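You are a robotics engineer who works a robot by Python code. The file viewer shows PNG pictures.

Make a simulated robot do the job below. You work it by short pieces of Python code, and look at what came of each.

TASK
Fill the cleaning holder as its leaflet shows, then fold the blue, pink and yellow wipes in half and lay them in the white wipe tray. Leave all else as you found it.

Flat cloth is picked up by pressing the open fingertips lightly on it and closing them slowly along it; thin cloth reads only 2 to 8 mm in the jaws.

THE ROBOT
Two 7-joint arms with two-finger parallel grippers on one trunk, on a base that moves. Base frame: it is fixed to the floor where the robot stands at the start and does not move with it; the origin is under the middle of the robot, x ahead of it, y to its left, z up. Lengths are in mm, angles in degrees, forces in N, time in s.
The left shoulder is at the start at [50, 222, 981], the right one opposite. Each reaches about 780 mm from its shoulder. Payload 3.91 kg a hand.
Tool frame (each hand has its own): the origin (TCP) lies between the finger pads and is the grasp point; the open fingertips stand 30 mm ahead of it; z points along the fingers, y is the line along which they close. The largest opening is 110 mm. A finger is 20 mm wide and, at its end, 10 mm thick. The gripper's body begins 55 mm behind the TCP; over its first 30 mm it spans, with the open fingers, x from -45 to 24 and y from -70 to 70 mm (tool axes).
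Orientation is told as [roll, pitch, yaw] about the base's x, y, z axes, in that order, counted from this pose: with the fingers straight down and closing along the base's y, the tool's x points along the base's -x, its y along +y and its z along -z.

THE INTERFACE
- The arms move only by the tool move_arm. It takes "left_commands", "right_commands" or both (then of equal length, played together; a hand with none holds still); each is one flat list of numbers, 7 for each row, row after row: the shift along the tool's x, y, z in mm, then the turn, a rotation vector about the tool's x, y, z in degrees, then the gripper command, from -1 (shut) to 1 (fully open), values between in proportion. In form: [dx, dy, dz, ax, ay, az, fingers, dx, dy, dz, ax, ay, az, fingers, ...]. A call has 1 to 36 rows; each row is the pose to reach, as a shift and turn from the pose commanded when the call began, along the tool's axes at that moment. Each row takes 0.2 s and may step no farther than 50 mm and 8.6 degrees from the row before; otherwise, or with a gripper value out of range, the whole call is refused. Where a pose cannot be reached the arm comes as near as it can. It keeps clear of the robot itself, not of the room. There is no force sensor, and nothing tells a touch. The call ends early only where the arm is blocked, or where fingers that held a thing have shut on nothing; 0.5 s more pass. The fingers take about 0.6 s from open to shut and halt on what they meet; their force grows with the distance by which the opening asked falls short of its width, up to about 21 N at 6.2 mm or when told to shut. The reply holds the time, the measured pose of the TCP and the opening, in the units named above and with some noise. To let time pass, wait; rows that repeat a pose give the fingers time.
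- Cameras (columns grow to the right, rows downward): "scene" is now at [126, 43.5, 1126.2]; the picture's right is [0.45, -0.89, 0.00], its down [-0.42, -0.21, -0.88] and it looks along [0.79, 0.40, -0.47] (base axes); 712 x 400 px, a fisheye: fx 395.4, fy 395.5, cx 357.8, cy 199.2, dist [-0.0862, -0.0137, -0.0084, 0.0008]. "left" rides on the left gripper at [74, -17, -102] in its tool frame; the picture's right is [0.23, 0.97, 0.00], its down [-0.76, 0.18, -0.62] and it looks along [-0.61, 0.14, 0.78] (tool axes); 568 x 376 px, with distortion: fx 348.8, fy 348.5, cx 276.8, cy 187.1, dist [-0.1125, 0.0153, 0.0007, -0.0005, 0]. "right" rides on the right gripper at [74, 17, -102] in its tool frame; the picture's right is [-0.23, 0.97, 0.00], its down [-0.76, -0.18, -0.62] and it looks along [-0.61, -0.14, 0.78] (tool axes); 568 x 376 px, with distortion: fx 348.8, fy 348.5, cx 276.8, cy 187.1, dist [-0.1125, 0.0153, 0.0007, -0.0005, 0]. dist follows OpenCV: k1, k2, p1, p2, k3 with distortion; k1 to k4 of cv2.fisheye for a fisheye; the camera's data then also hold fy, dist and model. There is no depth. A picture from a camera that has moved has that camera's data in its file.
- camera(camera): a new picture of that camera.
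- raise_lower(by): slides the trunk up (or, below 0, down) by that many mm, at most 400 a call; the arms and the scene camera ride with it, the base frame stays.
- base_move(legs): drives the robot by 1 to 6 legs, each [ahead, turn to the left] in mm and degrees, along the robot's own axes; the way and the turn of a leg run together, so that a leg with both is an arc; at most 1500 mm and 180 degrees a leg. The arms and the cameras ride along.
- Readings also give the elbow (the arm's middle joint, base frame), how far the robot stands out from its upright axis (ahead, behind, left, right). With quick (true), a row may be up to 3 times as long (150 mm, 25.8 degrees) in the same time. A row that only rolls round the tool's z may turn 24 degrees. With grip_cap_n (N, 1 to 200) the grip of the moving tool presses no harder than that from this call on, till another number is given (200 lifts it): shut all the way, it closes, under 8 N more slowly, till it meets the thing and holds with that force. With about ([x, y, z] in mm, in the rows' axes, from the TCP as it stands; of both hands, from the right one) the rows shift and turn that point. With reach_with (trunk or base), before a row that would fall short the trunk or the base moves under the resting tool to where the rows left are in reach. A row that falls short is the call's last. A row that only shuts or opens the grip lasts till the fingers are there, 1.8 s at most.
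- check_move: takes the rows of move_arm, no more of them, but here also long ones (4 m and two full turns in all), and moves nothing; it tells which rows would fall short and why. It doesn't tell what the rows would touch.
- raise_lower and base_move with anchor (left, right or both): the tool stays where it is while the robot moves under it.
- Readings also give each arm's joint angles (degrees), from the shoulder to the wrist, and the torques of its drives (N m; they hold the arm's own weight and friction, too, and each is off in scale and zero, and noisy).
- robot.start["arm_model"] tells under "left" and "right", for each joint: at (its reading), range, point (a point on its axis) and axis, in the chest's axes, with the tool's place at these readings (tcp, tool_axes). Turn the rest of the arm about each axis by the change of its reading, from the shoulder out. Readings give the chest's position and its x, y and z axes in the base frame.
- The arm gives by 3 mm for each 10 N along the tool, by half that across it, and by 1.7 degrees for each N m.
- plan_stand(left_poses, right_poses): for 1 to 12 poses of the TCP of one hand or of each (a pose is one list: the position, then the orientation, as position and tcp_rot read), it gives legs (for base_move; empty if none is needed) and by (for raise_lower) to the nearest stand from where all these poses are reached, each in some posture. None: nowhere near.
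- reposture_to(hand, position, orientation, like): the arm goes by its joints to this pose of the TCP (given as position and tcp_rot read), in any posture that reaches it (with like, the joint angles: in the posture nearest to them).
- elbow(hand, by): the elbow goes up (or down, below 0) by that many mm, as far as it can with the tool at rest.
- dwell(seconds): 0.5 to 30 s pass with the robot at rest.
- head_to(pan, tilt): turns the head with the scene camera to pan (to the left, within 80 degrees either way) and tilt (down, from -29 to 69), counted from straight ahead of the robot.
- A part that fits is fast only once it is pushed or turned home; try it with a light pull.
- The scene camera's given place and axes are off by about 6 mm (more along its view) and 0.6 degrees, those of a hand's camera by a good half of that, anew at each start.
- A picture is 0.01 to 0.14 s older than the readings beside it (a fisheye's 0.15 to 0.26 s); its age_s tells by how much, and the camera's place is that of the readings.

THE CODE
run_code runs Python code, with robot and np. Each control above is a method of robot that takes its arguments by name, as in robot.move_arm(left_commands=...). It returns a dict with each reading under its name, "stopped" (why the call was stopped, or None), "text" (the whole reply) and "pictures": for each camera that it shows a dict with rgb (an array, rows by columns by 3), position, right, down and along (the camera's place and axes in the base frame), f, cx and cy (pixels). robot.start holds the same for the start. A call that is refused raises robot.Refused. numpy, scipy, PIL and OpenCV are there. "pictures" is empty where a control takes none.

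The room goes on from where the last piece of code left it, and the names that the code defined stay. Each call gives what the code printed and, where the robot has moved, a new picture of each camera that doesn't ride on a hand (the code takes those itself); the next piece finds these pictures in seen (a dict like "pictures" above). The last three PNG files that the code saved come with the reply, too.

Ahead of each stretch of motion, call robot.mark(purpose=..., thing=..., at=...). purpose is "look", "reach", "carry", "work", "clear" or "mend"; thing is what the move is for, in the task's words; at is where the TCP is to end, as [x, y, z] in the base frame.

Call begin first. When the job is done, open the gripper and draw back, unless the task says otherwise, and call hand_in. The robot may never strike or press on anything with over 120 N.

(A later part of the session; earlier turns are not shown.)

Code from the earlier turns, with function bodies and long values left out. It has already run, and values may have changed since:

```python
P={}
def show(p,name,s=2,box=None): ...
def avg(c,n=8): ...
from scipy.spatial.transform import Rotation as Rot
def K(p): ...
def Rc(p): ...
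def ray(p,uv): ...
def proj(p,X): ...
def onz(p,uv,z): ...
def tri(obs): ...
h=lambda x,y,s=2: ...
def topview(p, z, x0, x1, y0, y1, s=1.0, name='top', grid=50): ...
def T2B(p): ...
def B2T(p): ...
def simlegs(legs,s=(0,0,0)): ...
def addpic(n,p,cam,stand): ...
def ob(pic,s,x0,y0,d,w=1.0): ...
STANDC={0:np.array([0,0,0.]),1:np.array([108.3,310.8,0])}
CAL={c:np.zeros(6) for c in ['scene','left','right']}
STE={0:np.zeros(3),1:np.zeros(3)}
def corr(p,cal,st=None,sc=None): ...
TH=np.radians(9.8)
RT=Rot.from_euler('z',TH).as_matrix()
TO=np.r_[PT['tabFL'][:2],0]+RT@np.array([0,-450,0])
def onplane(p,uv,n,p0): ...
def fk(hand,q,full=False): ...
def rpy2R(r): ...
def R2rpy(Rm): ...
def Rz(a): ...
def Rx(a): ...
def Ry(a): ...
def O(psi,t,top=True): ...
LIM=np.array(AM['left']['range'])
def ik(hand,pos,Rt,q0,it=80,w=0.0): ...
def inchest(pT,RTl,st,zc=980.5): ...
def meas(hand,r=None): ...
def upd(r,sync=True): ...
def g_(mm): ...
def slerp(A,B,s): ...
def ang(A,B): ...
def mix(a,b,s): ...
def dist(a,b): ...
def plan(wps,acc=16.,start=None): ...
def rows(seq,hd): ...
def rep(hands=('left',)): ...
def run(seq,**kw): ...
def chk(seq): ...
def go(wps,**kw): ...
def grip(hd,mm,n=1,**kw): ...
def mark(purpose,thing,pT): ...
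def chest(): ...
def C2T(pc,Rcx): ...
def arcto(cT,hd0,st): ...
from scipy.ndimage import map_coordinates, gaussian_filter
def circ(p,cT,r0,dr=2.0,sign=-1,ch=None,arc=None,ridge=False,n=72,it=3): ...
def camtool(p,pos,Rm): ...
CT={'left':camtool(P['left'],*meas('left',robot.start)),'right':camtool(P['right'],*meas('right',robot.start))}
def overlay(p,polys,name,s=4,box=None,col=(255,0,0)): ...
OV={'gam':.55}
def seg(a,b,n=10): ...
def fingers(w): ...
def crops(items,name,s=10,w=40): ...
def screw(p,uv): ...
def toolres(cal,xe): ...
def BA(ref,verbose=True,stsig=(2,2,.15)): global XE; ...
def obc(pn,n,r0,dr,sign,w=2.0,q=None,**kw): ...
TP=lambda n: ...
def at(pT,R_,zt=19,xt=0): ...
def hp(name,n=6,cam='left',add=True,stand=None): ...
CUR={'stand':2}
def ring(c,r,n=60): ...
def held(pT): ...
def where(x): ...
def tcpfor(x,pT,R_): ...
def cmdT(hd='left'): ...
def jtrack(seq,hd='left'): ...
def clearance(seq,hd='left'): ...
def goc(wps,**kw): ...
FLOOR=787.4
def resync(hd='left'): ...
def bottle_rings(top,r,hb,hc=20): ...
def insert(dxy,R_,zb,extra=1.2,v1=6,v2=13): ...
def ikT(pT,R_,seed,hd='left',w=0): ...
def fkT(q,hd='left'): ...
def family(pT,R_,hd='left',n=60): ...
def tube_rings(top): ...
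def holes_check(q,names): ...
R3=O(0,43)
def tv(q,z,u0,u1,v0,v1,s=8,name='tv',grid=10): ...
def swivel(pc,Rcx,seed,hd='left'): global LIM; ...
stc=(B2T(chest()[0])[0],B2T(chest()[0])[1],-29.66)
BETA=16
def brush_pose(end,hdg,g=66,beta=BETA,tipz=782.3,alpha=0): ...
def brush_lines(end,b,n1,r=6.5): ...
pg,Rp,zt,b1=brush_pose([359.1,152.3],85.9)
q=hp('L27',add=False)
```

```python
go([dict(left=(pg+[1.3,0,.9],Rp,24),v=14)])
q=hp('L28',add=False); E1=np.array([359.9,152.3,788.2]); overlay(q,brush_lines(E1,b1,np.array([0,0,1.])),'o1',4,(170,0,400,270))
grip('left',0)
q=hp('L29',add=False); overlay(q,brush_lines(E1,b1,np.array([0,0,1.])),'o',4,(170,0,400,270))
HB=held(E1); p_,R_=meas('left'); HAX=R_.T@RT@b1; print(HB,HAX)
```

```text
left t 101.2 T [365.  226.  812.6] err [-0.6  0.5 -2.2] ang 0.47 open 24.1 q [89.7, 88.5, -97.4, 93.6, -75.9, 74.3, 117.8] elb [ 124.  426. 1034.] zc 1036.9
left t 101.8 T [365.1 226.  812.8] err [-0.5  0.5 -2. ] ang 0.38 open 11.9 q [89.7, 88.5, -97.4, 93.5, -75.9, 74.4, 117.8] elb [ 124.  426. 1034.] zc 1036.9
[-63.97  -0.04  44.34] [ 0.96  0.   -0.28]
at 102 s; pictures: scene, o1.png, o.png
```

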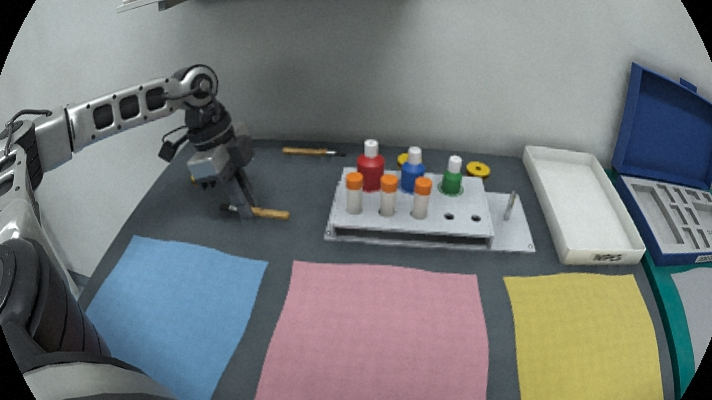

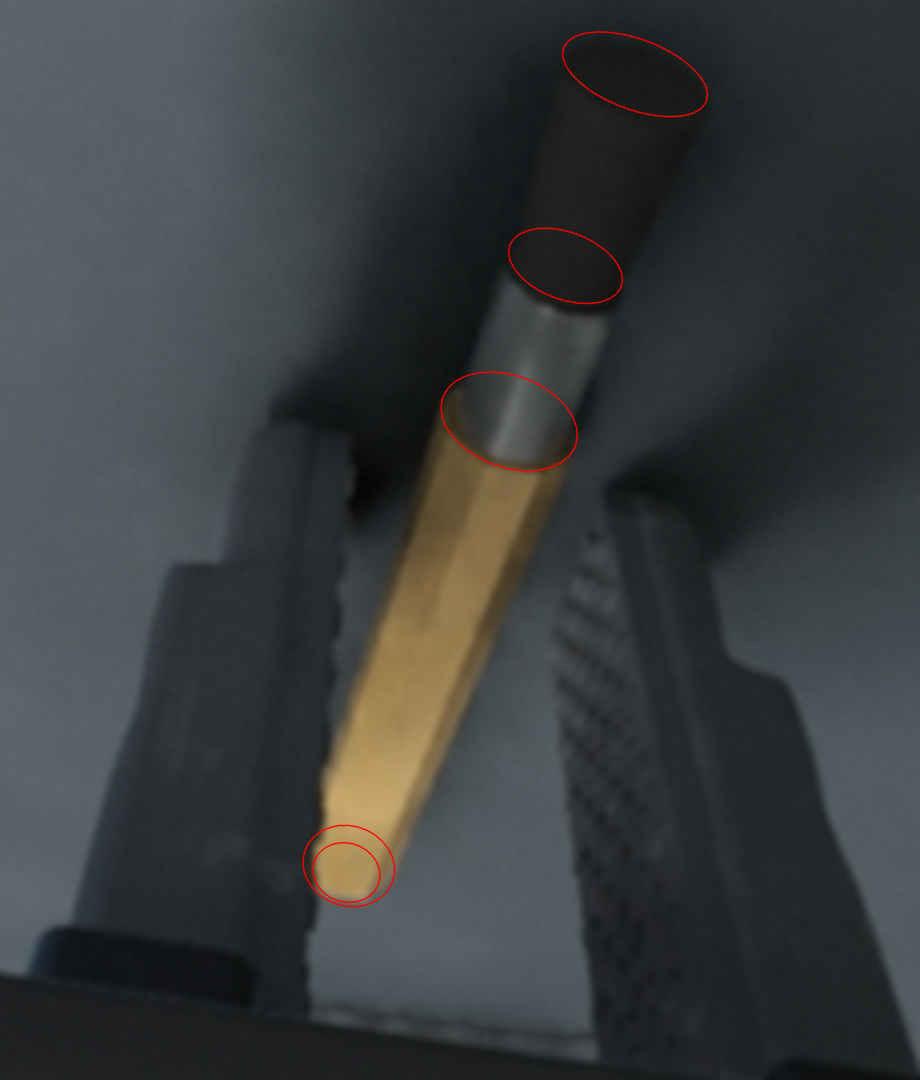

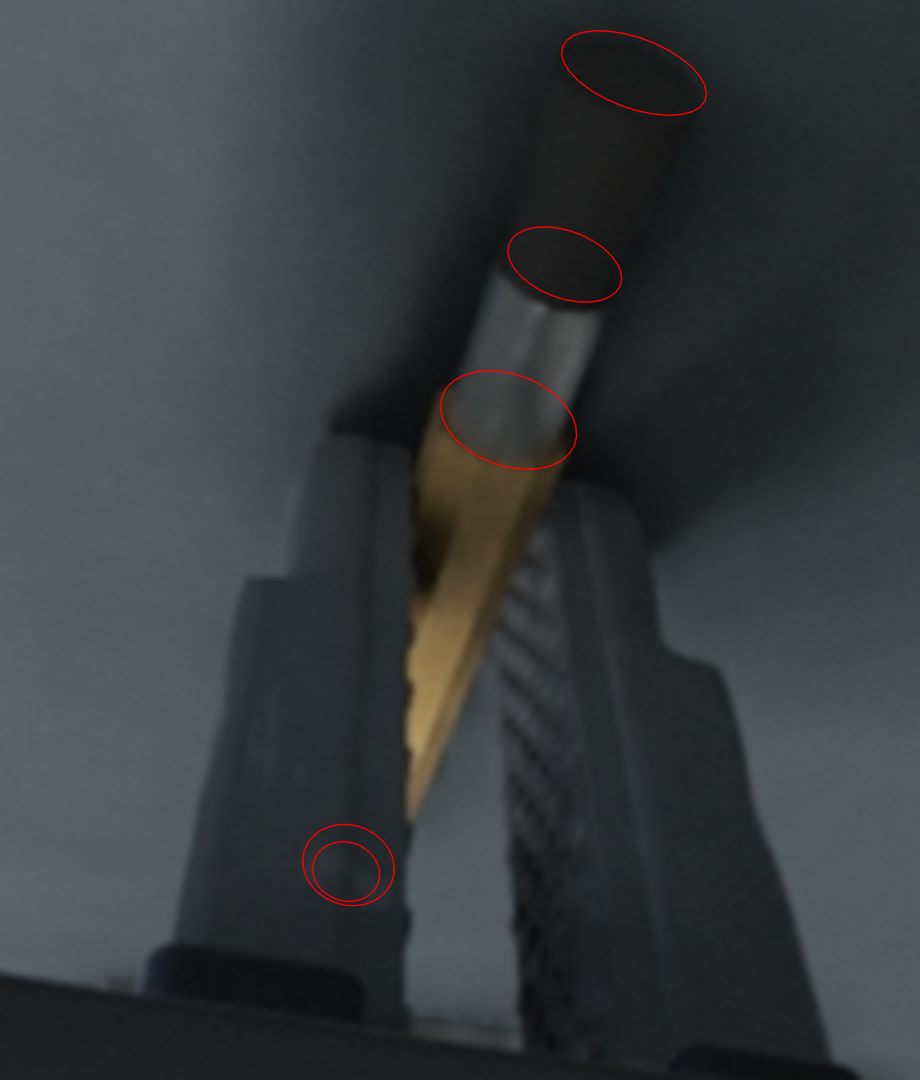

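```python
def Rfor(psi):  # orientation that stands the held brush upright
    Rn=O(psi,90-BETA); a=Rn@HAX; ax=np.cross(a,[0,0,1.]); return Rot.from_rotvec(ax).as_matrix()@Rn
HAX=np.array([HAX[0],0,HAX[2]]); HAX/=np.linalg.norm(HAX); HB[1]=0
HB=HB+np.array([-np.sin(np.radians(16)),0,-np.cos(np.radians(16))])*0.3
Ri=Rfor(0); print(ang(Ri,O(0,74)))
h4=TP('h4')[:2]+[-.1,0]
OBST=[(354,52.6,12,872),(354,6.6,12,872),(354,-39.4,12,872),(422,37.4,21,886),(422,-29.5,18,880),(422.6,-90.7,15,872),(391.5,-184.5,5,840)]
def obst(seq,pts,hd='left'):
    best=(1e9,)
    for i,s in enumerate(seq):
        X=B2T(s[hd][0]+np.array(pts)@s[hd][1].T)
        for u,v,r_,zt_ in OBST:
            d=np.hypot(np.maximum(np.hypot(X[:,0]-u,X[:,1]-v)-r_,0),np.maximum(X[:,2]-zt_,0)).min()
            if d<best[0]: best=(round(float(d),1),i,(u,v))
    zmin=min(B2T(s[hd][0]+np.array(pts)@s[hd][1].T)[:,2].min() for s in seq[2:])
    print('nearest',best,'zmin',round(zmin))
def handpts(w=12): return [[x,sy*(w/2+y),z] for sy in(1,-1) for x in(-10,10) for y,z in((10,30),(17,8),(17,-20),(22,-55))]+[[x,y,z] for x in(-45,24) for y in(-57,-20,20,57) for z in(-55,-120)]
brushpts=lambda:[HB+HAX*d for d in(0,20,40,60,90,121)]
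p0=cmdT()
RR=O(62,80); pR=np.array([268,-272,905.])
wps=[dict(left=(p0+[-3,0,45],Rp,None),b=20),
     dict(left=(np.array([300,120,900.]),slerp(Rp,Ri,.6),None),b=50),
     dict(left=(tcpfor(HB,[312,-70,832],Ri),Ri,None),b=22),
     dict(left=(tcpfor(HB,[*h4,830],Ri),Ri,None),b=5,v=25),
     dict(left=(tcpfor(HB,[*h4,819.5],Ri),Ri,None),v=10)]
seq=plan(wps); chk(seq); clearance(seq); obst(seq,brushpts()); obst(seq,handpts())
for q_,e in jtrack(seq)[::4]: print(q_.round(0),round(e,1))
sr=plan([dict(right=(pR,RR,None))]); chk(sr)
for q_,e in jtrack(sr,'right')[::3]: print(q_.round(0),round(e,1),fkT(q_,'right')[2][3].round(0))
```

```text
0.30057465833467834
22 rows: every row is in reach
gaps {'wrist': 45, 'flange': 86, 'cam': 128, 'bodyA': 108, 'bodyB': 147}
nearest (30.0, 19, (354, -39.4)) zmin 819
nearest (16.5, 21, (354, -39.4)) zmin 830
[ 91.  89. -96.  94. -76.  77. 119.] 0.0
[ 96.  89. -92. 109. -90.  84. 124.] 0.0
[  96.   84.  -92.  128. -113.   91.  129.] 0.0
[  95.   70.  -96.  140. -134.  103.  131.] 0.0
[  99.   39. -112.  132. -149.  114.  130.] 0.1
[ 101.   28. -119.  118. -155.  106.  123.] 0.0
18 rows: every row is in reach
[ 142.   64. -109.  112.  -57.  108. -130.] 0.0 [-313. -479. 1148.]
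[ 133.   57. -111.  102.  -49.   99. -121.] 0.0 [-268. -480. 1154.]
[ 123.   50. -113.   92.  -37.   89. -114.] 0.0 [-219. -480. 1143.]
[ 112.   44. -112.   82.  -25.   79. -108.] 0.0 [-175. -478. 1115.]
[ 100.   38. -109.   75.  -13.   68. -104.] 0.0 [-138. -472. 1074.]
[  89.   31. -105.   68.   -2.   57. -102.] 0.0 [-106. -456. 1027.]
at 102 s; pictures: scene
```

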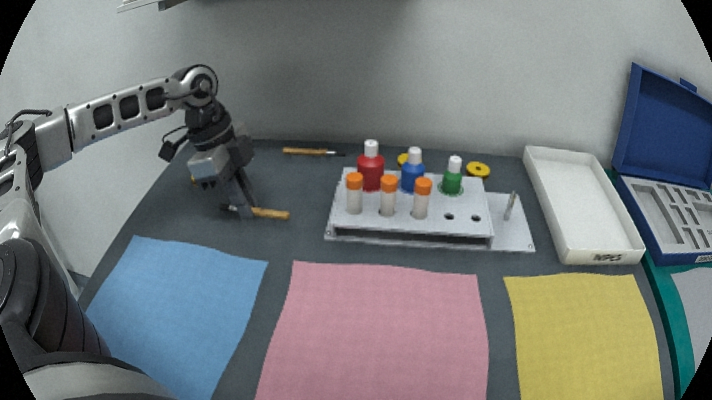

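```python
def merge(a,b):
    n=max(len(a),len(b)); return [{**a[min(i,len(a)-1)],**b[min(i,len(b)-1)]} for i in range(n)]
mark('carry','brush',tcpfor(HB,[*h4,FLOOR],Ri))
sr=plan([dict(right=(pR,RR,None),v=38)])
run(merge(seq,sr))
q=hp('L30',add=False); qr=hp('R30',cam='right',add=False)
print('end',where(HB))
def held_brush():
    p_,R_=meas('left'); Rt=RT.T@R_; return brush_lines(where(HB),Rt@HAX,Rt[:,1])
hl=[ring(TP('h4'),7.25),ring(TP('h5'),7.25)]
overlay(q,held_brush()+hl,'o',4,(170,0,400,270)); overlay(qr,held_brush()+hl,'o2',2.5)
```

```text
left t 106.6 T [330.5 -83.2 893.1] err [ 0.7  0.3 -0.2] ang 0.23 open 11.9 q [108.6, 22.7, -129.5, 116.9, -148.3, 100.7, 132.9] elb [ 237.  135. 1115.] zc 1037.5
right t 106.6 T [ 267.9 -272.3  904.9] err [-0.1 -0.3 -0.1] ang 0.2 open 109.9 q [85.8, 29.4, -103.0, 65.8, 1.3, 53.9, -101.5] elb [ -99. -450. 1013.] zc 1037.5
end [354.67 -83.45 819.22]
at 107 s; pictures: scene, o.png, o2.png
```

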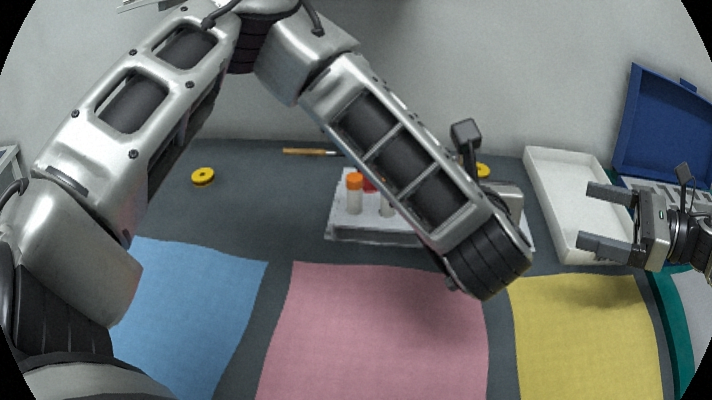

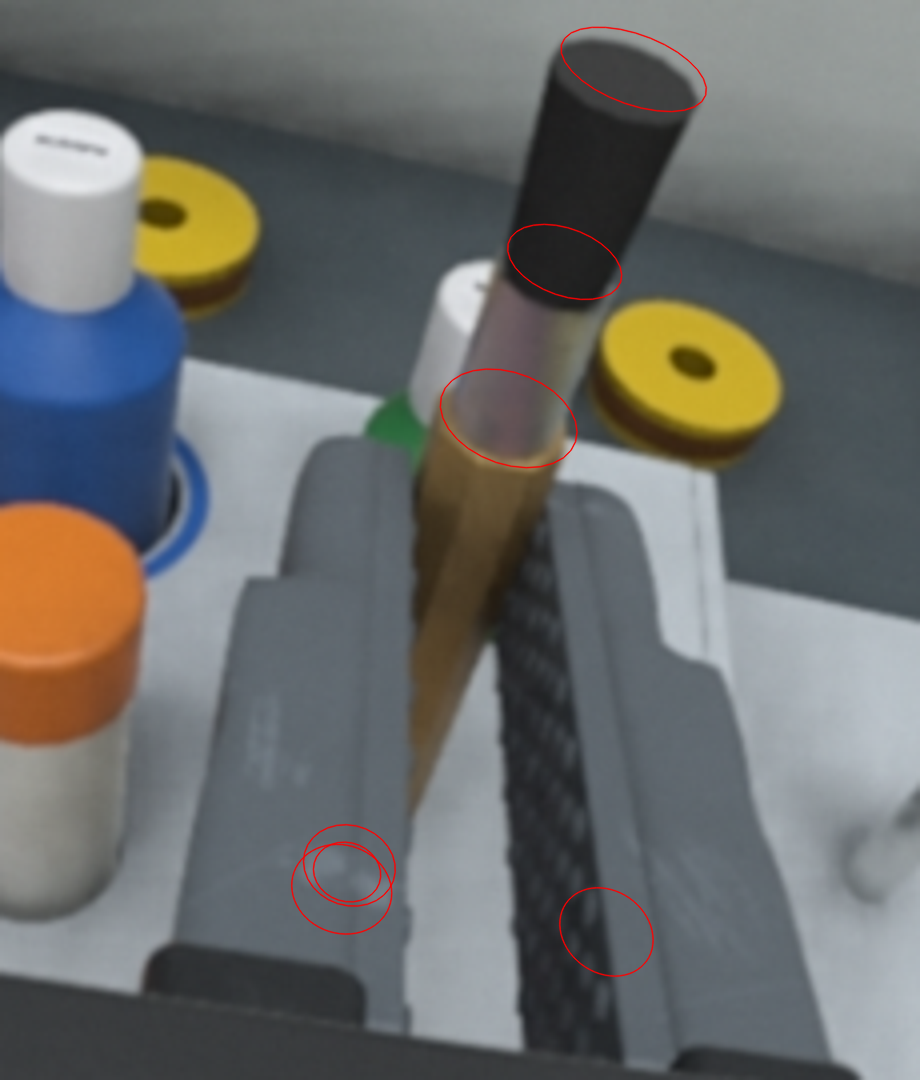

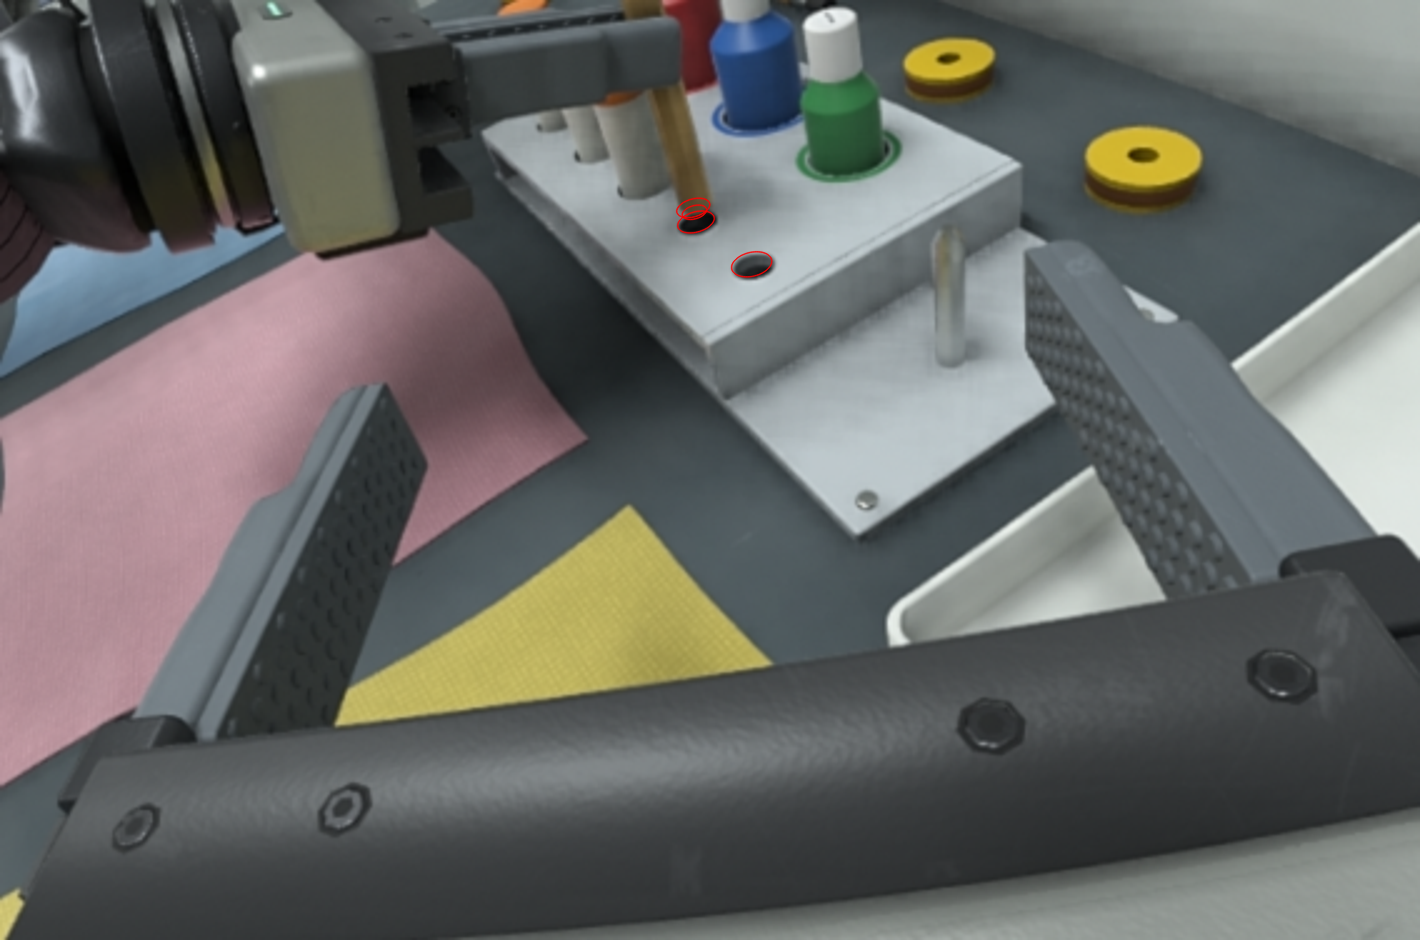

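```python
def side_offset(qr,c,zs,half=11,rb=6.5):
    """lateral place (across the line of sight) of the wooden handle at heights zs over point c"""
    c=np.array(c,float); d=c-B2T(qr['position']); d[2]=0; d/=np.linalg.norm(d); n=np.array([d[1],-d[0],0])
    img=qr['rgb'].astype(float); g=img[...,0]-img[...,2]; ss=np.linspace(-half,half,111); out=[]
    for z in zs:
        X=np.array([c[0],c[1],z])+ss[:,None]*n; uv=proj(qr,X@RT.T+TO)
        v=map_coordinates(g,[uv[:,1],uv[:,0]],order=3); l=map_coordinates(img.mean(2),[uv[:,1],uv[:,0]],order=3)
        dl=np.gradient(gaussian_filter(l,1.5)); a=ss[:50][dl[:50].argmin()]; b=ss[60:][dl[60:].argmax()]
        out.append((z,round((a+b)/2,2),round(b-a,1)))
    return n,out
qr=hp('R30',n=12,cam='right',add=False)
c4=circ(qr,TP('h4'),7.25,1.5,1,arc=(130,350)); c5=circ(qr,TP('h5'),7.25,1.5,1); print(c4,TP('h4'),c5,TP('h5'))
hole=TP('h4')+(c5[0]-TP('h5'))
print(side_offset(qr,hole,[823,826,829,832,836,840,845,850,860,870]))
ax=[seg(T2B(hole),T2B(hole+[0,0,70]))]
OV['gam']=.8; overlay(qr,[ring(hole,7.25)]+ax,'o2',14,(245,30,320,120)); OV['gam']=None
```

```text
(array([354.32, -84.79, 815.05]), np.float64(7.4824681289350785), np.float64(0.0775238097772113), 72) [354.23 -83.48 815.05] (array([ 354.12, -125.12,  815.07]), np.float64(7.35081536471433), np.float64(0.07807233676638159), 72) [ 354.28 -123.21  815.07]
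(array([ 0.92, -0.38,  0.  ]), [(823, np.float64(0.8), np.float64(11.6)), (826, np.float64(0.8), np.float64(12.0)), (829, np.float64(1.1), np.float64(12.2)), (832, np.float64(1.1), np.float64(12.2)), (836, np.float64(2.2), np.float64(10.4)), (840, np.float64(2.1), np.float64(10.2)), (845, np.float64(1.5), np.float64(11.8)), (850, np.float64(1.3), np.float64(12.6)), (860, np.float64(2.3), np.float64(10.2)), (870, np.float64(1.4), np.float64(9.2))])
at 107 s; pictures: o2.png
```

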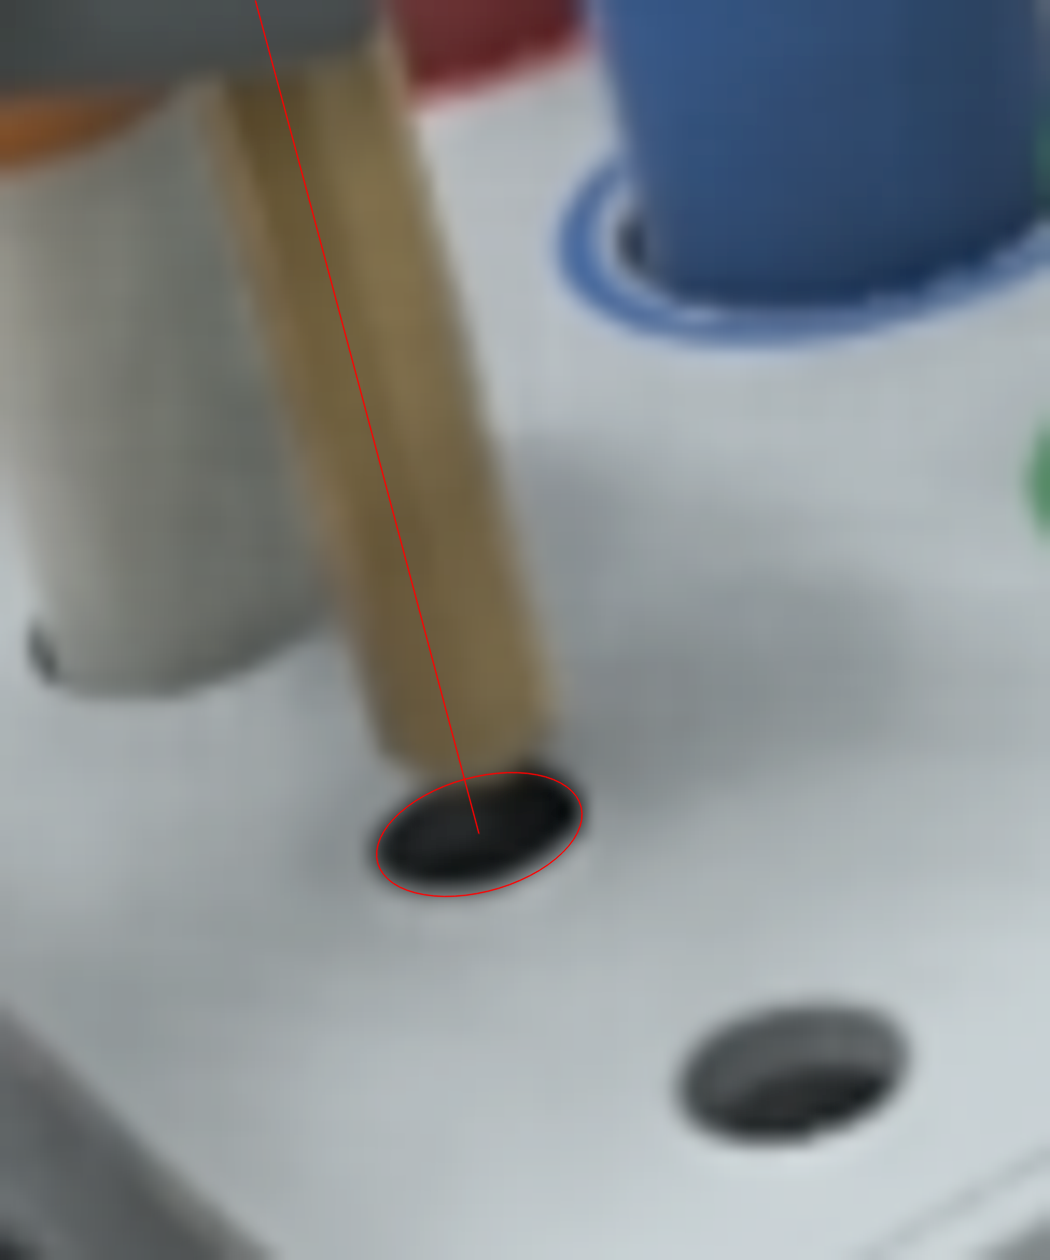

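```python
p0=cmdT()+[-1.0,-.35,0]; b0=where(HB)[2]
go([dict(left=(p0+[0,0,-1],Ri,None),v=4,b=.5),dict(left=(p0+[0,0,809-b0],Ri,None),v=4)])
print(where(HB)); qr=hp('R31',n=8,cam='right',add=False); print(side_offset(qr,hole,[820,823,826,829,832,845,850]))
OV['gam']=.8; overlay(qr,[ring(hole,7.25)]+ax,'o2',12,(245,30,320,120)); OV['gam']=None
```

```text
left t 107.4 T [329.3 -83.2 882.3] err [ 0.4  0.7 -0.8] ang 0.23 open 11.9 q [107.7, 21.6, -130.9, 116.3, -148.5, 100.6, 134.7] elb [ 237.  129. 1111.] zc 1037.5
[353.45 -83.44 808.42]
(array([ 0.92, -0.38,  0.  ]), [(820, np.float64(-0.2), np.float64(12.4)), (823, np.float64(0.0), np.float64(12.4)), (826, np.float64(-0.2), np.float64(12.4)), (829, np.float64(-0.3), np.float64(12.6)), (832, np.float64(-0.2), np.float64(12.8)), (845, np.float64(1.1), np.float64(10.6)), (850, np.float64(1.1), np.float64(11.0))])
at 107 s; pictures: scene, o2.png
```

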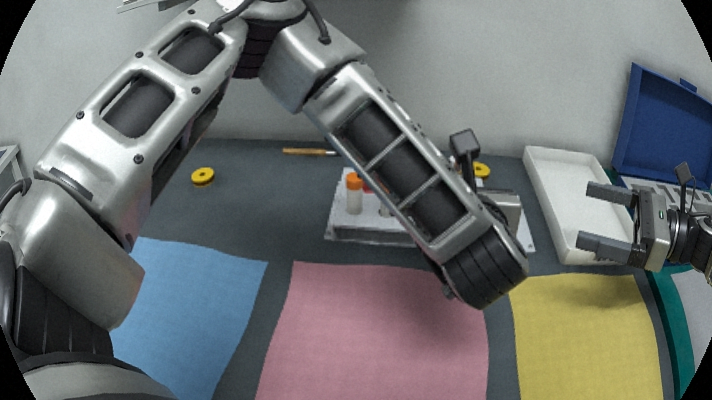

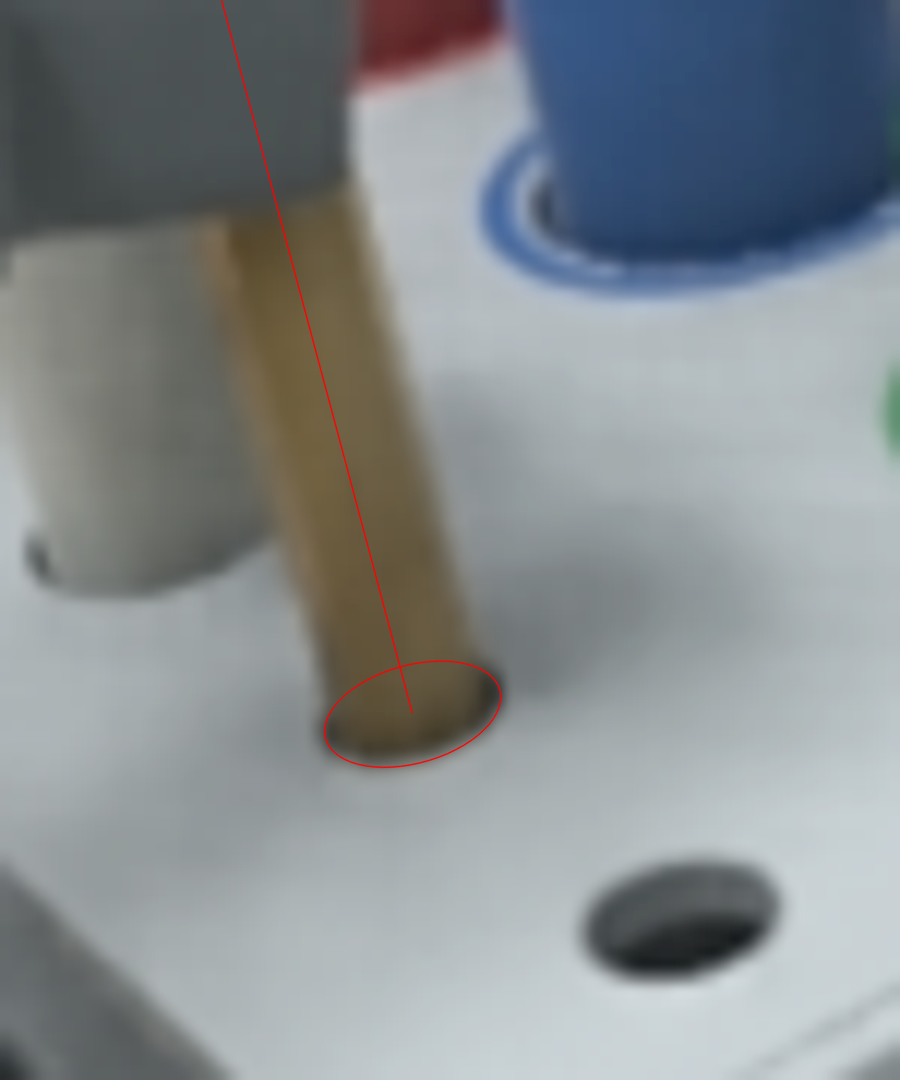

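```python
b0=where(HB)[2]
go([dict(left=(cmdT()+[.2,0,786.3-b0],Ri,None),v=9)]); print(where(HB))
mark('clear','brush',cmdT()+[-45,0,15])
grip('left',26)
go([dict(left=(cmdT()+[-48,0,16],Ri,30),v=25)])
qr=hp('R32',cam='right',add=False); show(qr,'o2',2)
OBST.append((354.2,-83.5,8,909))
```

```text
left t 108.5 T [329.2 -83.5 860.8] err [ 0.2  0.3 -0.2] ang 0.23 open 11.9 q [104.5, 20.6, -132.0, 114.6, -150.7, 100.8, 136.4] elb [ 239.  122. 1096.] zc 1037.5
[353.38 -83.83 786.92]
left t 109.0 T [329.2 -83.5 860.8] err [ 0.2  0.3 -0.2] ang 0.23 open 25.7 q [104.5, 20.6, -132.0, 114.6, -150.7, 100.8, 136.4] elb [ 239.  122. 1096.] zc 1037.5
left t 110.3 T [281.6 -83.3 876.7] err [ 0.6  0.5 -0.3] ang 0.3 open 29.0 q [104.6, 18.1, -127.8, 121.7, -146.6, 109.9, 138.6] elb [ 235.  109. 1098.] zc 1037.5
at 110 s; pictures: scene, o2.png
```

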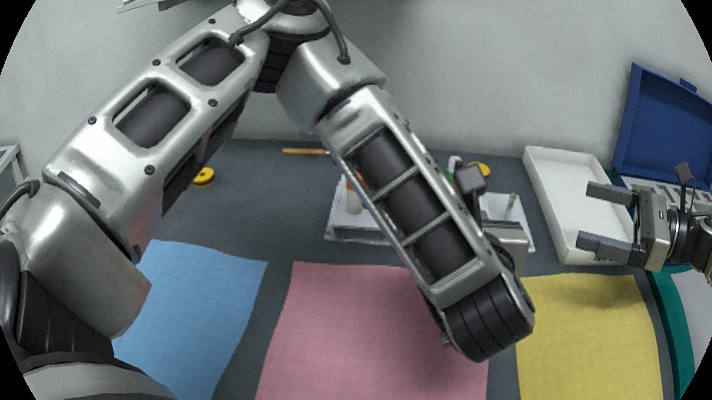

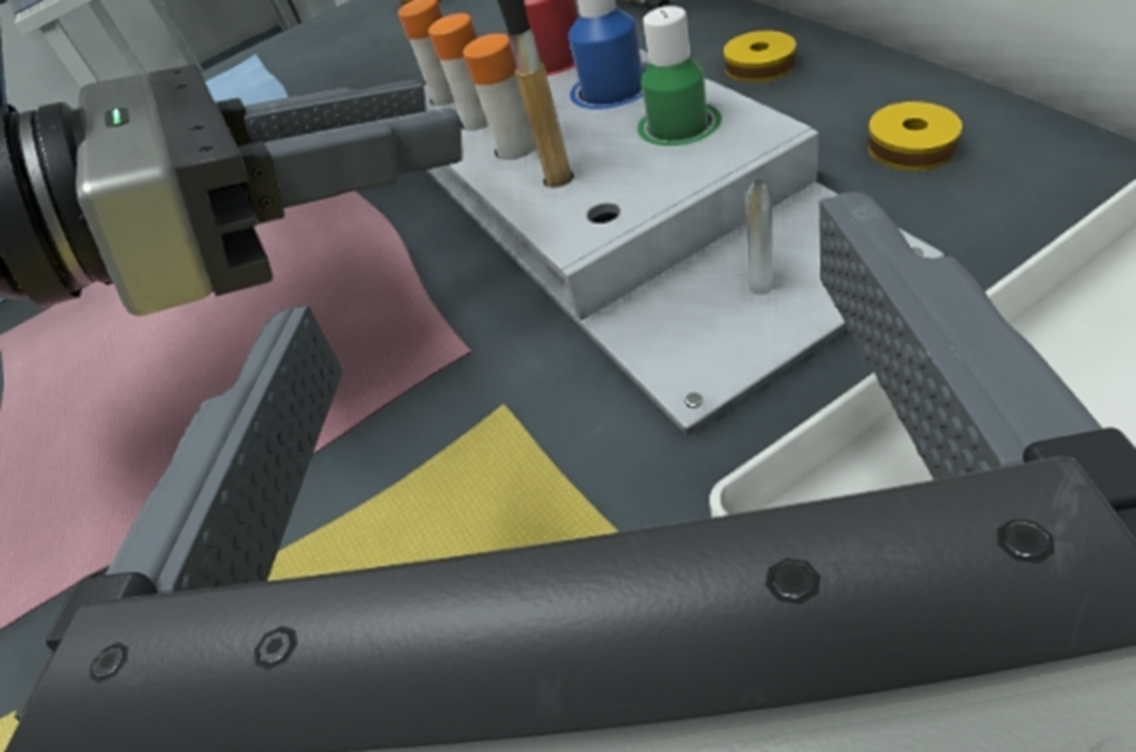

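```python
campts=[[74+dx,-17+dy,-108+dz] for dx in(-25,25) for dy in(-22,22) for dz in(-22,22)]
pg2,Rp2,zt,b2=brush_pose([544.5,212.8],-88.9,tipz=781.6); print(pg2,zt)
mark('reach','brush',pg2)
W=np.array([400,170,890.]); RW=slerp(Ri,Rp2,.8)
seq=plan([dict(left=(np.array([290,80,905.]),slerp(Ri,Rp2,.35),36),b=70),dict(left=(W,RW,36))])
chk(seq); clearance(seq); obst(seq,handpts(36)+campts)
for q_,e in jtrack(seq)[::4]: print(q_.round(0),round(e,1))
st3=(stc[0],stc[1],-38.0); pc,Rcx=inchest(pg2,Rp2,st3,1037.5); print(ik('left',pc,Rcx,jtrack(seq)[-1][0])[:2])
```

```text
[545.9  139.65 813.19] 26.001477580901486
15 rows: every row is in reach
gaps {'wrist': 21, 'flange': 52, 'cam': 71, 'bodyA': 116, 'bodyB': 77}
nearest (24.5, 8, (354, 52.6)) zmin 855
[ 106.   20. -128.  124. -146.  109.  137.] 0.0
[ 130.   51. -143.  143. -145.   81.  104.] 3.7
[ 147.   80. -146.  132. -116.   71.   35.] 0.0
[ 142.   70. -146.  105.  -89.   74.  -11.] 0.0
(array([  97.6 ,   40.85, -139.43,   28.59,  -62.44,   81.34,  -68.32]), np.float64(5.762742229366497e-05))
at 110 s; pictures: scene
```

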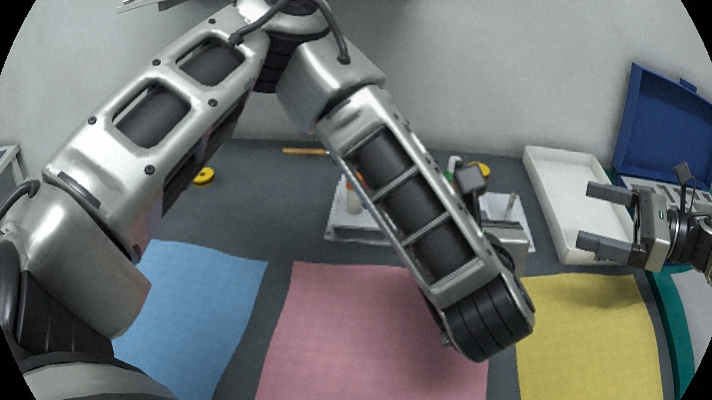

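```python
W=np.array([430,175,880.]); RW=slerp(Ri,Rp2,.85)
seq=plan([dict(left=(np.array([305,20,925.]),slerp(Ri,Rp2,.4),36),b=70),dict(left=(W,RW,36))])
t=chk(seq); g=clearance(seq); obst(seq,handpts(36)+campts)
J=jtrack(seq)
for q_,e in J[::3]: print(q_.round(0),round(e,1))
```

```text
16 rows: every row is in reach
gaps {'wrist': -1, 'flange': 48, 'cam': 64, 'bodyA': 108, 'bodyB': 77}
nearest (5.4, 10, (354, 52.6)) zmin 845
[ 106.   19. -128.  123. -146.  109.  137.] 0.0
[ 119.   35. -131.  134. -142.   90.  116.] 0.0
[ 135.   53. -137.  135. -126.   71.   79.] 0.0
[ 144.   64. -145.  122. -104.   64.   32.] 0.0
[ 139.   64. -146.  101.  -86.   69.  -10.] 0.0
[ 133.   59. -146.   87.  -79.   74.  -31.] 0.0
at 110 s; pictures: scene
```

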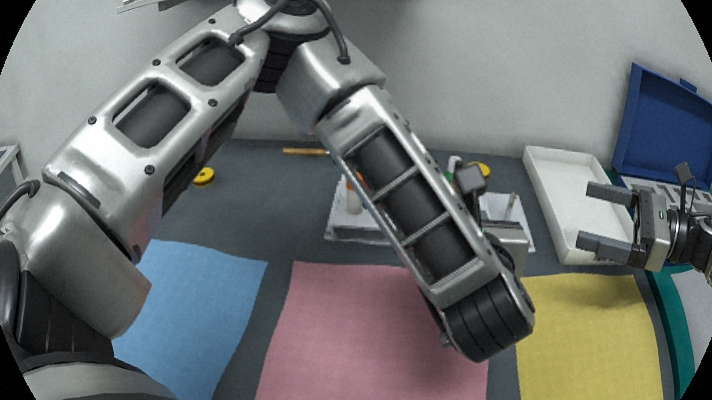

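```python
def clearance(seq,hd='left'):
    best={}
    boxes=[([404,-32,1128],[620,440,1400]),([420,-12,1103],[620,38,1130]),([420,368,1103],[620,418,1130]),([615,-2000,0],[700,2000,3000])]
    for s in seq:
        p_=B2T(s[hd][0]); R_=RT.T@s[hd][1]
        for n,x,r_ in[('wrist',[0,0,-190],45),('flange',[0,0,-135],45),('cam',[78,-17 if hd=='left' else 17,-110],28),('bodyA',[-10,30,-90],35),('bodyB',[-10,-30,-90],35)]:
            X=p_+R_@np.array(x,float)
            d=min(np.linalg.norm(np.maximum(0,np.maximum(np.array(lo)-X,X-np.array(hi)))) for lo,hi in boxes)-r_
            best[n]=min(best.get(n,1e9),round(float(d)))
    print('gaps',best); return min(best.values())
def obst(seq,pts,hd='left'):
    best=(1e9,)
    for i,s in enumerate(seq):
        X=B2T(s[hd][0]+np.array(pts)@s[hd][1].T)
        for u,v,r_,zt_ in OBST:
            d=np.hypot(np.maximum(np.hypot(X[:,0]-u,X[:,1]-v)-r_,0),np.maximum(X[:,2]-zt_,0)).min()
            if d<best[0]: best=(round(float(d),1),i,(u,v))
    zmin=min(B2T(s[hd][0]+np.array(pts)@s[hd][1].T)[:,2].min() for s in seq[min(2,len(seq)-1):])
    print('nearest',best,'zmin',round(zmin)); return best[0]
def dense(seq,k=4): return [mix(seq[i],seq[i+1],j/k) for i in range(len(seq)-1) for j in range(k)]+[seq[-1]]
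W=np.array([425,200,868.])
seq=plan([dict(left=(np.array([292,65,918.]),slerp(Ri,Rp2,.45),36),b=70),dict(left=(np.array([345,150,905.]),slerp(Ri,Rp2,.68),36),b=40),dict(left=(W,RW,36))])
t=chk(seq); g=clearance(seq); d=obst(dense(seq),handpts(36)+campts)
print([round(e,1) for q_,e in jtrack(seq)])
if g>15 and d>15 and 'every row' in t:
    run(seq)
    r=upd(robot.base_move(legs=[[0,-8.4]],anchor='both')); print(r['stopped']); rep(('left','right'))
    c,M=chest(); print(B2T(c),np.degrees(np.arctan2(M[1,0],M[0,0])-TH))
    seq=plan([dict(left=(pg2+[0,0,30],Rp2,36))]); chk(seq); clearance(seq); obst(dense(seq),handpts(36)+campts)
    chk(plan([dict(left=(pg2+[0,0,30],Rp2,36)),dict(left=(pg2,Rp2,24))]))
```

```text
17 rows: every row is in reach
gaps {'wrist': 27, 'flange': 75, 'cam': 85, 'bodyA': 140, 'bodyB': 111}
nearest (28.2, 5, (354, -39.4)) zmin 833
[np.float64(0.0), np.float64(0.0), np.float64(0.0), np.float64(0.0), np.float64(0.0), np.float64(0.0), np.float64(0.0), np.float64(0.0), np.float64(0.0), np.float64(0.0), np.float64(0.0), np.float64(0.0), np.float64(0.0), np.float64(0.0), np.float64(0.0), np.float64(0.0), np.float64(0.0)]
left t 114.2 T [425.1 200.7 866.5] err [ 0.1  0.7 -1.5] ang 0.39 open 35.0 q [118.0, 70.5, -123.3, 88.4, -90.6, 82.6, -31.6] elb [ 181.  367. 1082.] zc 1037.6
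None
left t 116.3 T [424.9 200.9 866.7] err [0. 0. 0.] ang 0.0 open 35.0 q [122.5, 87.7, -120.6, 95.4, -98.6, 90.4, -32.1] elb [ 182.  372. 1045.] zc 1037.6
right t 116.3 T [ 268.4 -271.6  905.2] err [0. 0. 0.] ang 0.0 open 109.9 q [84.2, 13.5, -101.2, 50.7, -0.8, 61.3, -99.7] elb [-100. -414. 1004.] zc 1037.6
[-200.9    12.38 1037.6 ] -38.05651552565182
6 rows: every row is in reach
gaps {'wrist': 23, 'flange': 23, 'cam': 22, 'bodyA': 64, 'bodyB': 4}
nearest (55.4, 5, (422, 37.4)) zmin 812
7 rows: every row is in reach
at 116 s; pictures: scene
```

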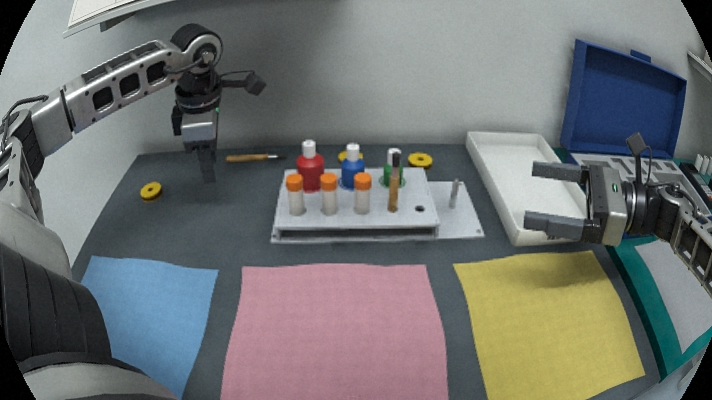

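```python
STANDC[3]=np.r_[chest()[0][:2],0]; STE[3]=np.zeros(3); CUR['stand']=3
q=corr(CT['left'],CAL['left'])
for uv in [(33,437),(1095,590)]: print('rail',onplane(q,h(*uv),np.array([1.,0,0]),[23,0,0]))
a=corr(P['s1'],CAL['scene'],STE[0],STANDC[0]); b=corr(P['s4'],CAL['scene'],STE[1],STANDC[1])
crops([(a,(418,102)),(a,(418,128)),(b,(492,105)),(b,(494,135))],'cr')
print(B2T(tri([(a,(417.5,101.5)),(b,(491.5,104))])[0]),B2T(tri([(a,(418.3,128)),(b,(494,135))])[0]))
```

```text
rail [ 23.   -54.19 -58.09]
rail [ 23.    53.51 -57.82]
[ 615.37  -58.33 1453.51] [ 616.51  -58.45 1386.05]
at 116 s; pictures: cr.png
```

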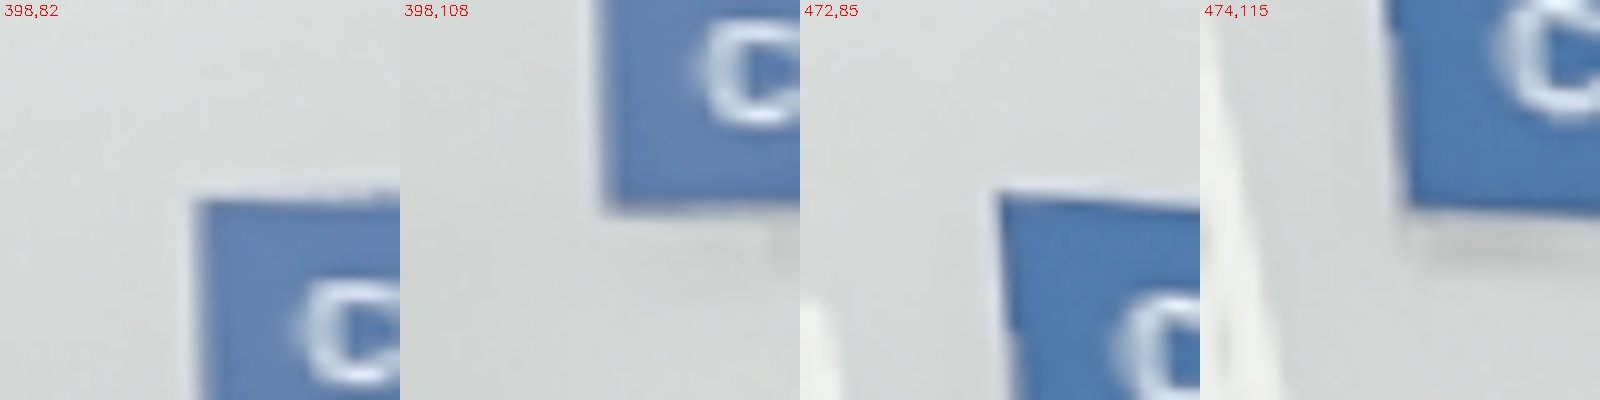

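```python
go([dict(left=(pg2+[-25,8,36],slerp(RW,Rp2,.95),34),b=14),dict(left=(pg2+[0,0,24],Rp2,34),v=20)])
q=hp('L33',add=False); E2=np.array([544.5,212.8,787.6]); OV['gam']=.7; overlay(q,brush_lines(E2,b2,np.array([0,0,1.])),'o',4,(170,0,400,270))
```

```text
left t 118.1 T [545.7 139.1 837.3] err [-0.2 -0.6  0.1] ang 0.28 open 35.0 q [96.4, 44.5, -119.3, 30.3, -80.7, 88.0, -66.8] elb [ 273.  173. 1053.] zc 1037.6
at 118 s; pictures: scene, o.png
```

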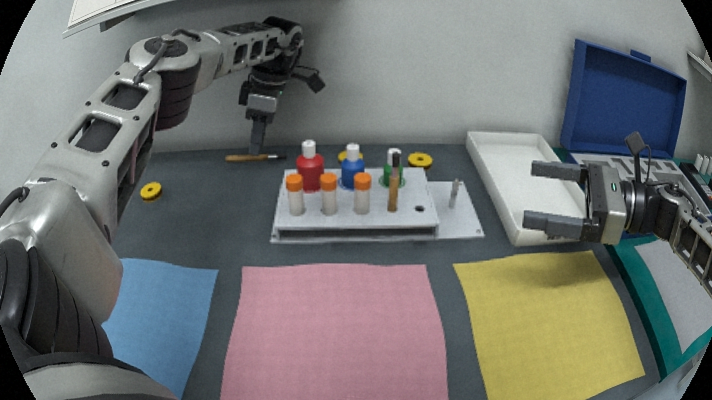

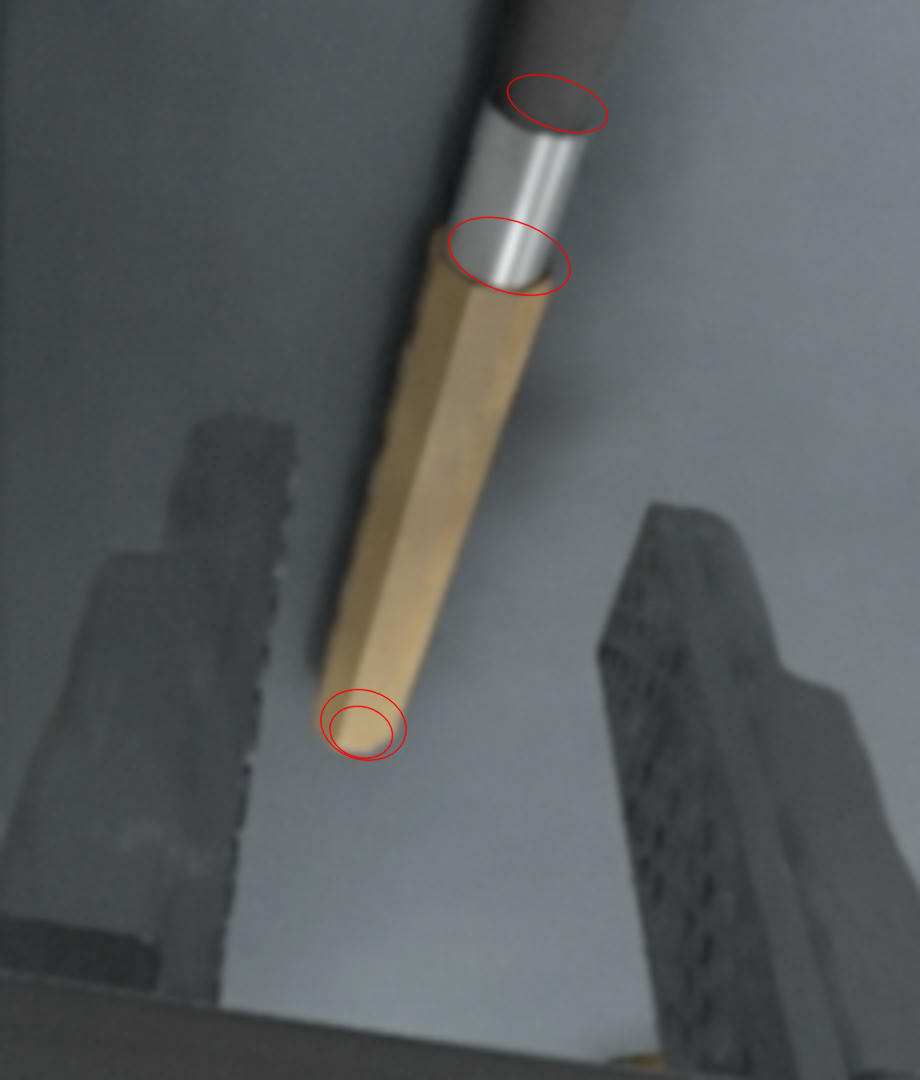

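```python
pg2,Rp2,zt,b2=brush_pose([544.9,212.6],-88.4,tipz=781.3)
go([dict(left=(pg2+[.1,.4,0],Rp2,24),v=12)])
grip('left',0)
E2=np.array([544.9,212.6,788.3])
q=hp('L34',add=False); overlay(q,brush_lines(E2,b2,np.array([0,0,1.])),'o',4,(170,0,400,270))
HB=held(E2); p_,R_=meas('left'); HAX=R_.T@RT@b2; print(HB,HAX)
HAX=np.array([HAX[0],0,HAX[2]]); HAX/=np.linalg.norm(HAX); HB[1]=0
Ri=Rfor(0); h5=TP('h5')[:2]+[-.6,-.2]; p0=cmdT()
wps=[dict(left=(p0+[-8,4,35],Rp2,None),b=18),
     dict(left=(np.array([425,195,872.]),slerp(Rp2,Ri,.15),None),b=45),
     dict(left=(np.array([335,150,915.]),slerp(Rp2,Ri,.35),None),b=40),
     dict(left=(np.array([275,45,922.]),slerp(Rp2,Ri,.62),None),b=50),
     dict(left=(tcpfor(HB,[315,-112,834],Ri),Ri,None),b=22),
     dict(left=(tcpfor(HB,[*h5,830],Ri),Ri,None),b=5,v=25),
     dict(left=(tcpfor(HB,[*h5,819.5],Ri),Ri,None),v=10)]
seq=plan(wps); chk(seq); clearance(seq); obst(dense(seq),brushpts()); obst(dense(seq),handpts()+campts)
for q_,e in jtrack(seq)[::3]: print(q_.round(0),round(e,1))
```

```text
left t 119.0 T [547.  139.7 813.3] err [-0.  -0.2  0.4] ang 0.31 open 23.8 q [92.5, 43.0, -118.5, 26.9, -79.7, 85.9, -67.6] elb [ 273.  164. 1038.] zc 1037.7
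left t 119.6 T [547.2 139.7 813.4] err [ 0.1 -0.2  0.5] ang 0.28 open 11.9 q [92.5, 43.1, -118.5, 26.9, -79.8, 85.9, -67.5] elb [ 273.  164. 1038.] zc 1037.6
[-63.34   0.43  44.01] [ 0.96 -0.   -0.27]
23 rows: left hand would fall short: row 13, 14, 15, 16, 17, 18, 19, 20 (row 13: joint 4 at its end (1 is at the shoulder); short by 24.0 mm and 7.0 degrees; another posture of the arm reaches the last pose; with reach_with the robot looks for a place from which the rows are in reach)
gaps {'wrist': 22, 'flange': 25, 'cam': 23, 'bodyA': 65, 'bodyB': 5}
nearest (30.5, 81, (354.2, -83.5)) zmin 810
nearest (13.2, 81, (354.2, -83.5)) zmin 803
[  95.   45. -119.   31.  -81.   87.  -66.] 0.0
[ 114.   69. -122.   73.  -90.   87.  -43.] 0.0
[ 126.   94. -117.  110. -101.   93.  -17.] 0.0
[ 130.  101. -114.  133. -107.   92.   11.] 0.0
[ 127.   90. -120.  143. -124.   88.   53.] 32.4
[ 117.   61. -123.  143. -142.   97.   98.] 23.5
[ 104.   36. -120.  131. -149.  114.  125.] 0.0
[ 105.   29. -125.  118. -149.  108.  130.] 0.0
at 120 s; pictures: scene, o.png
```

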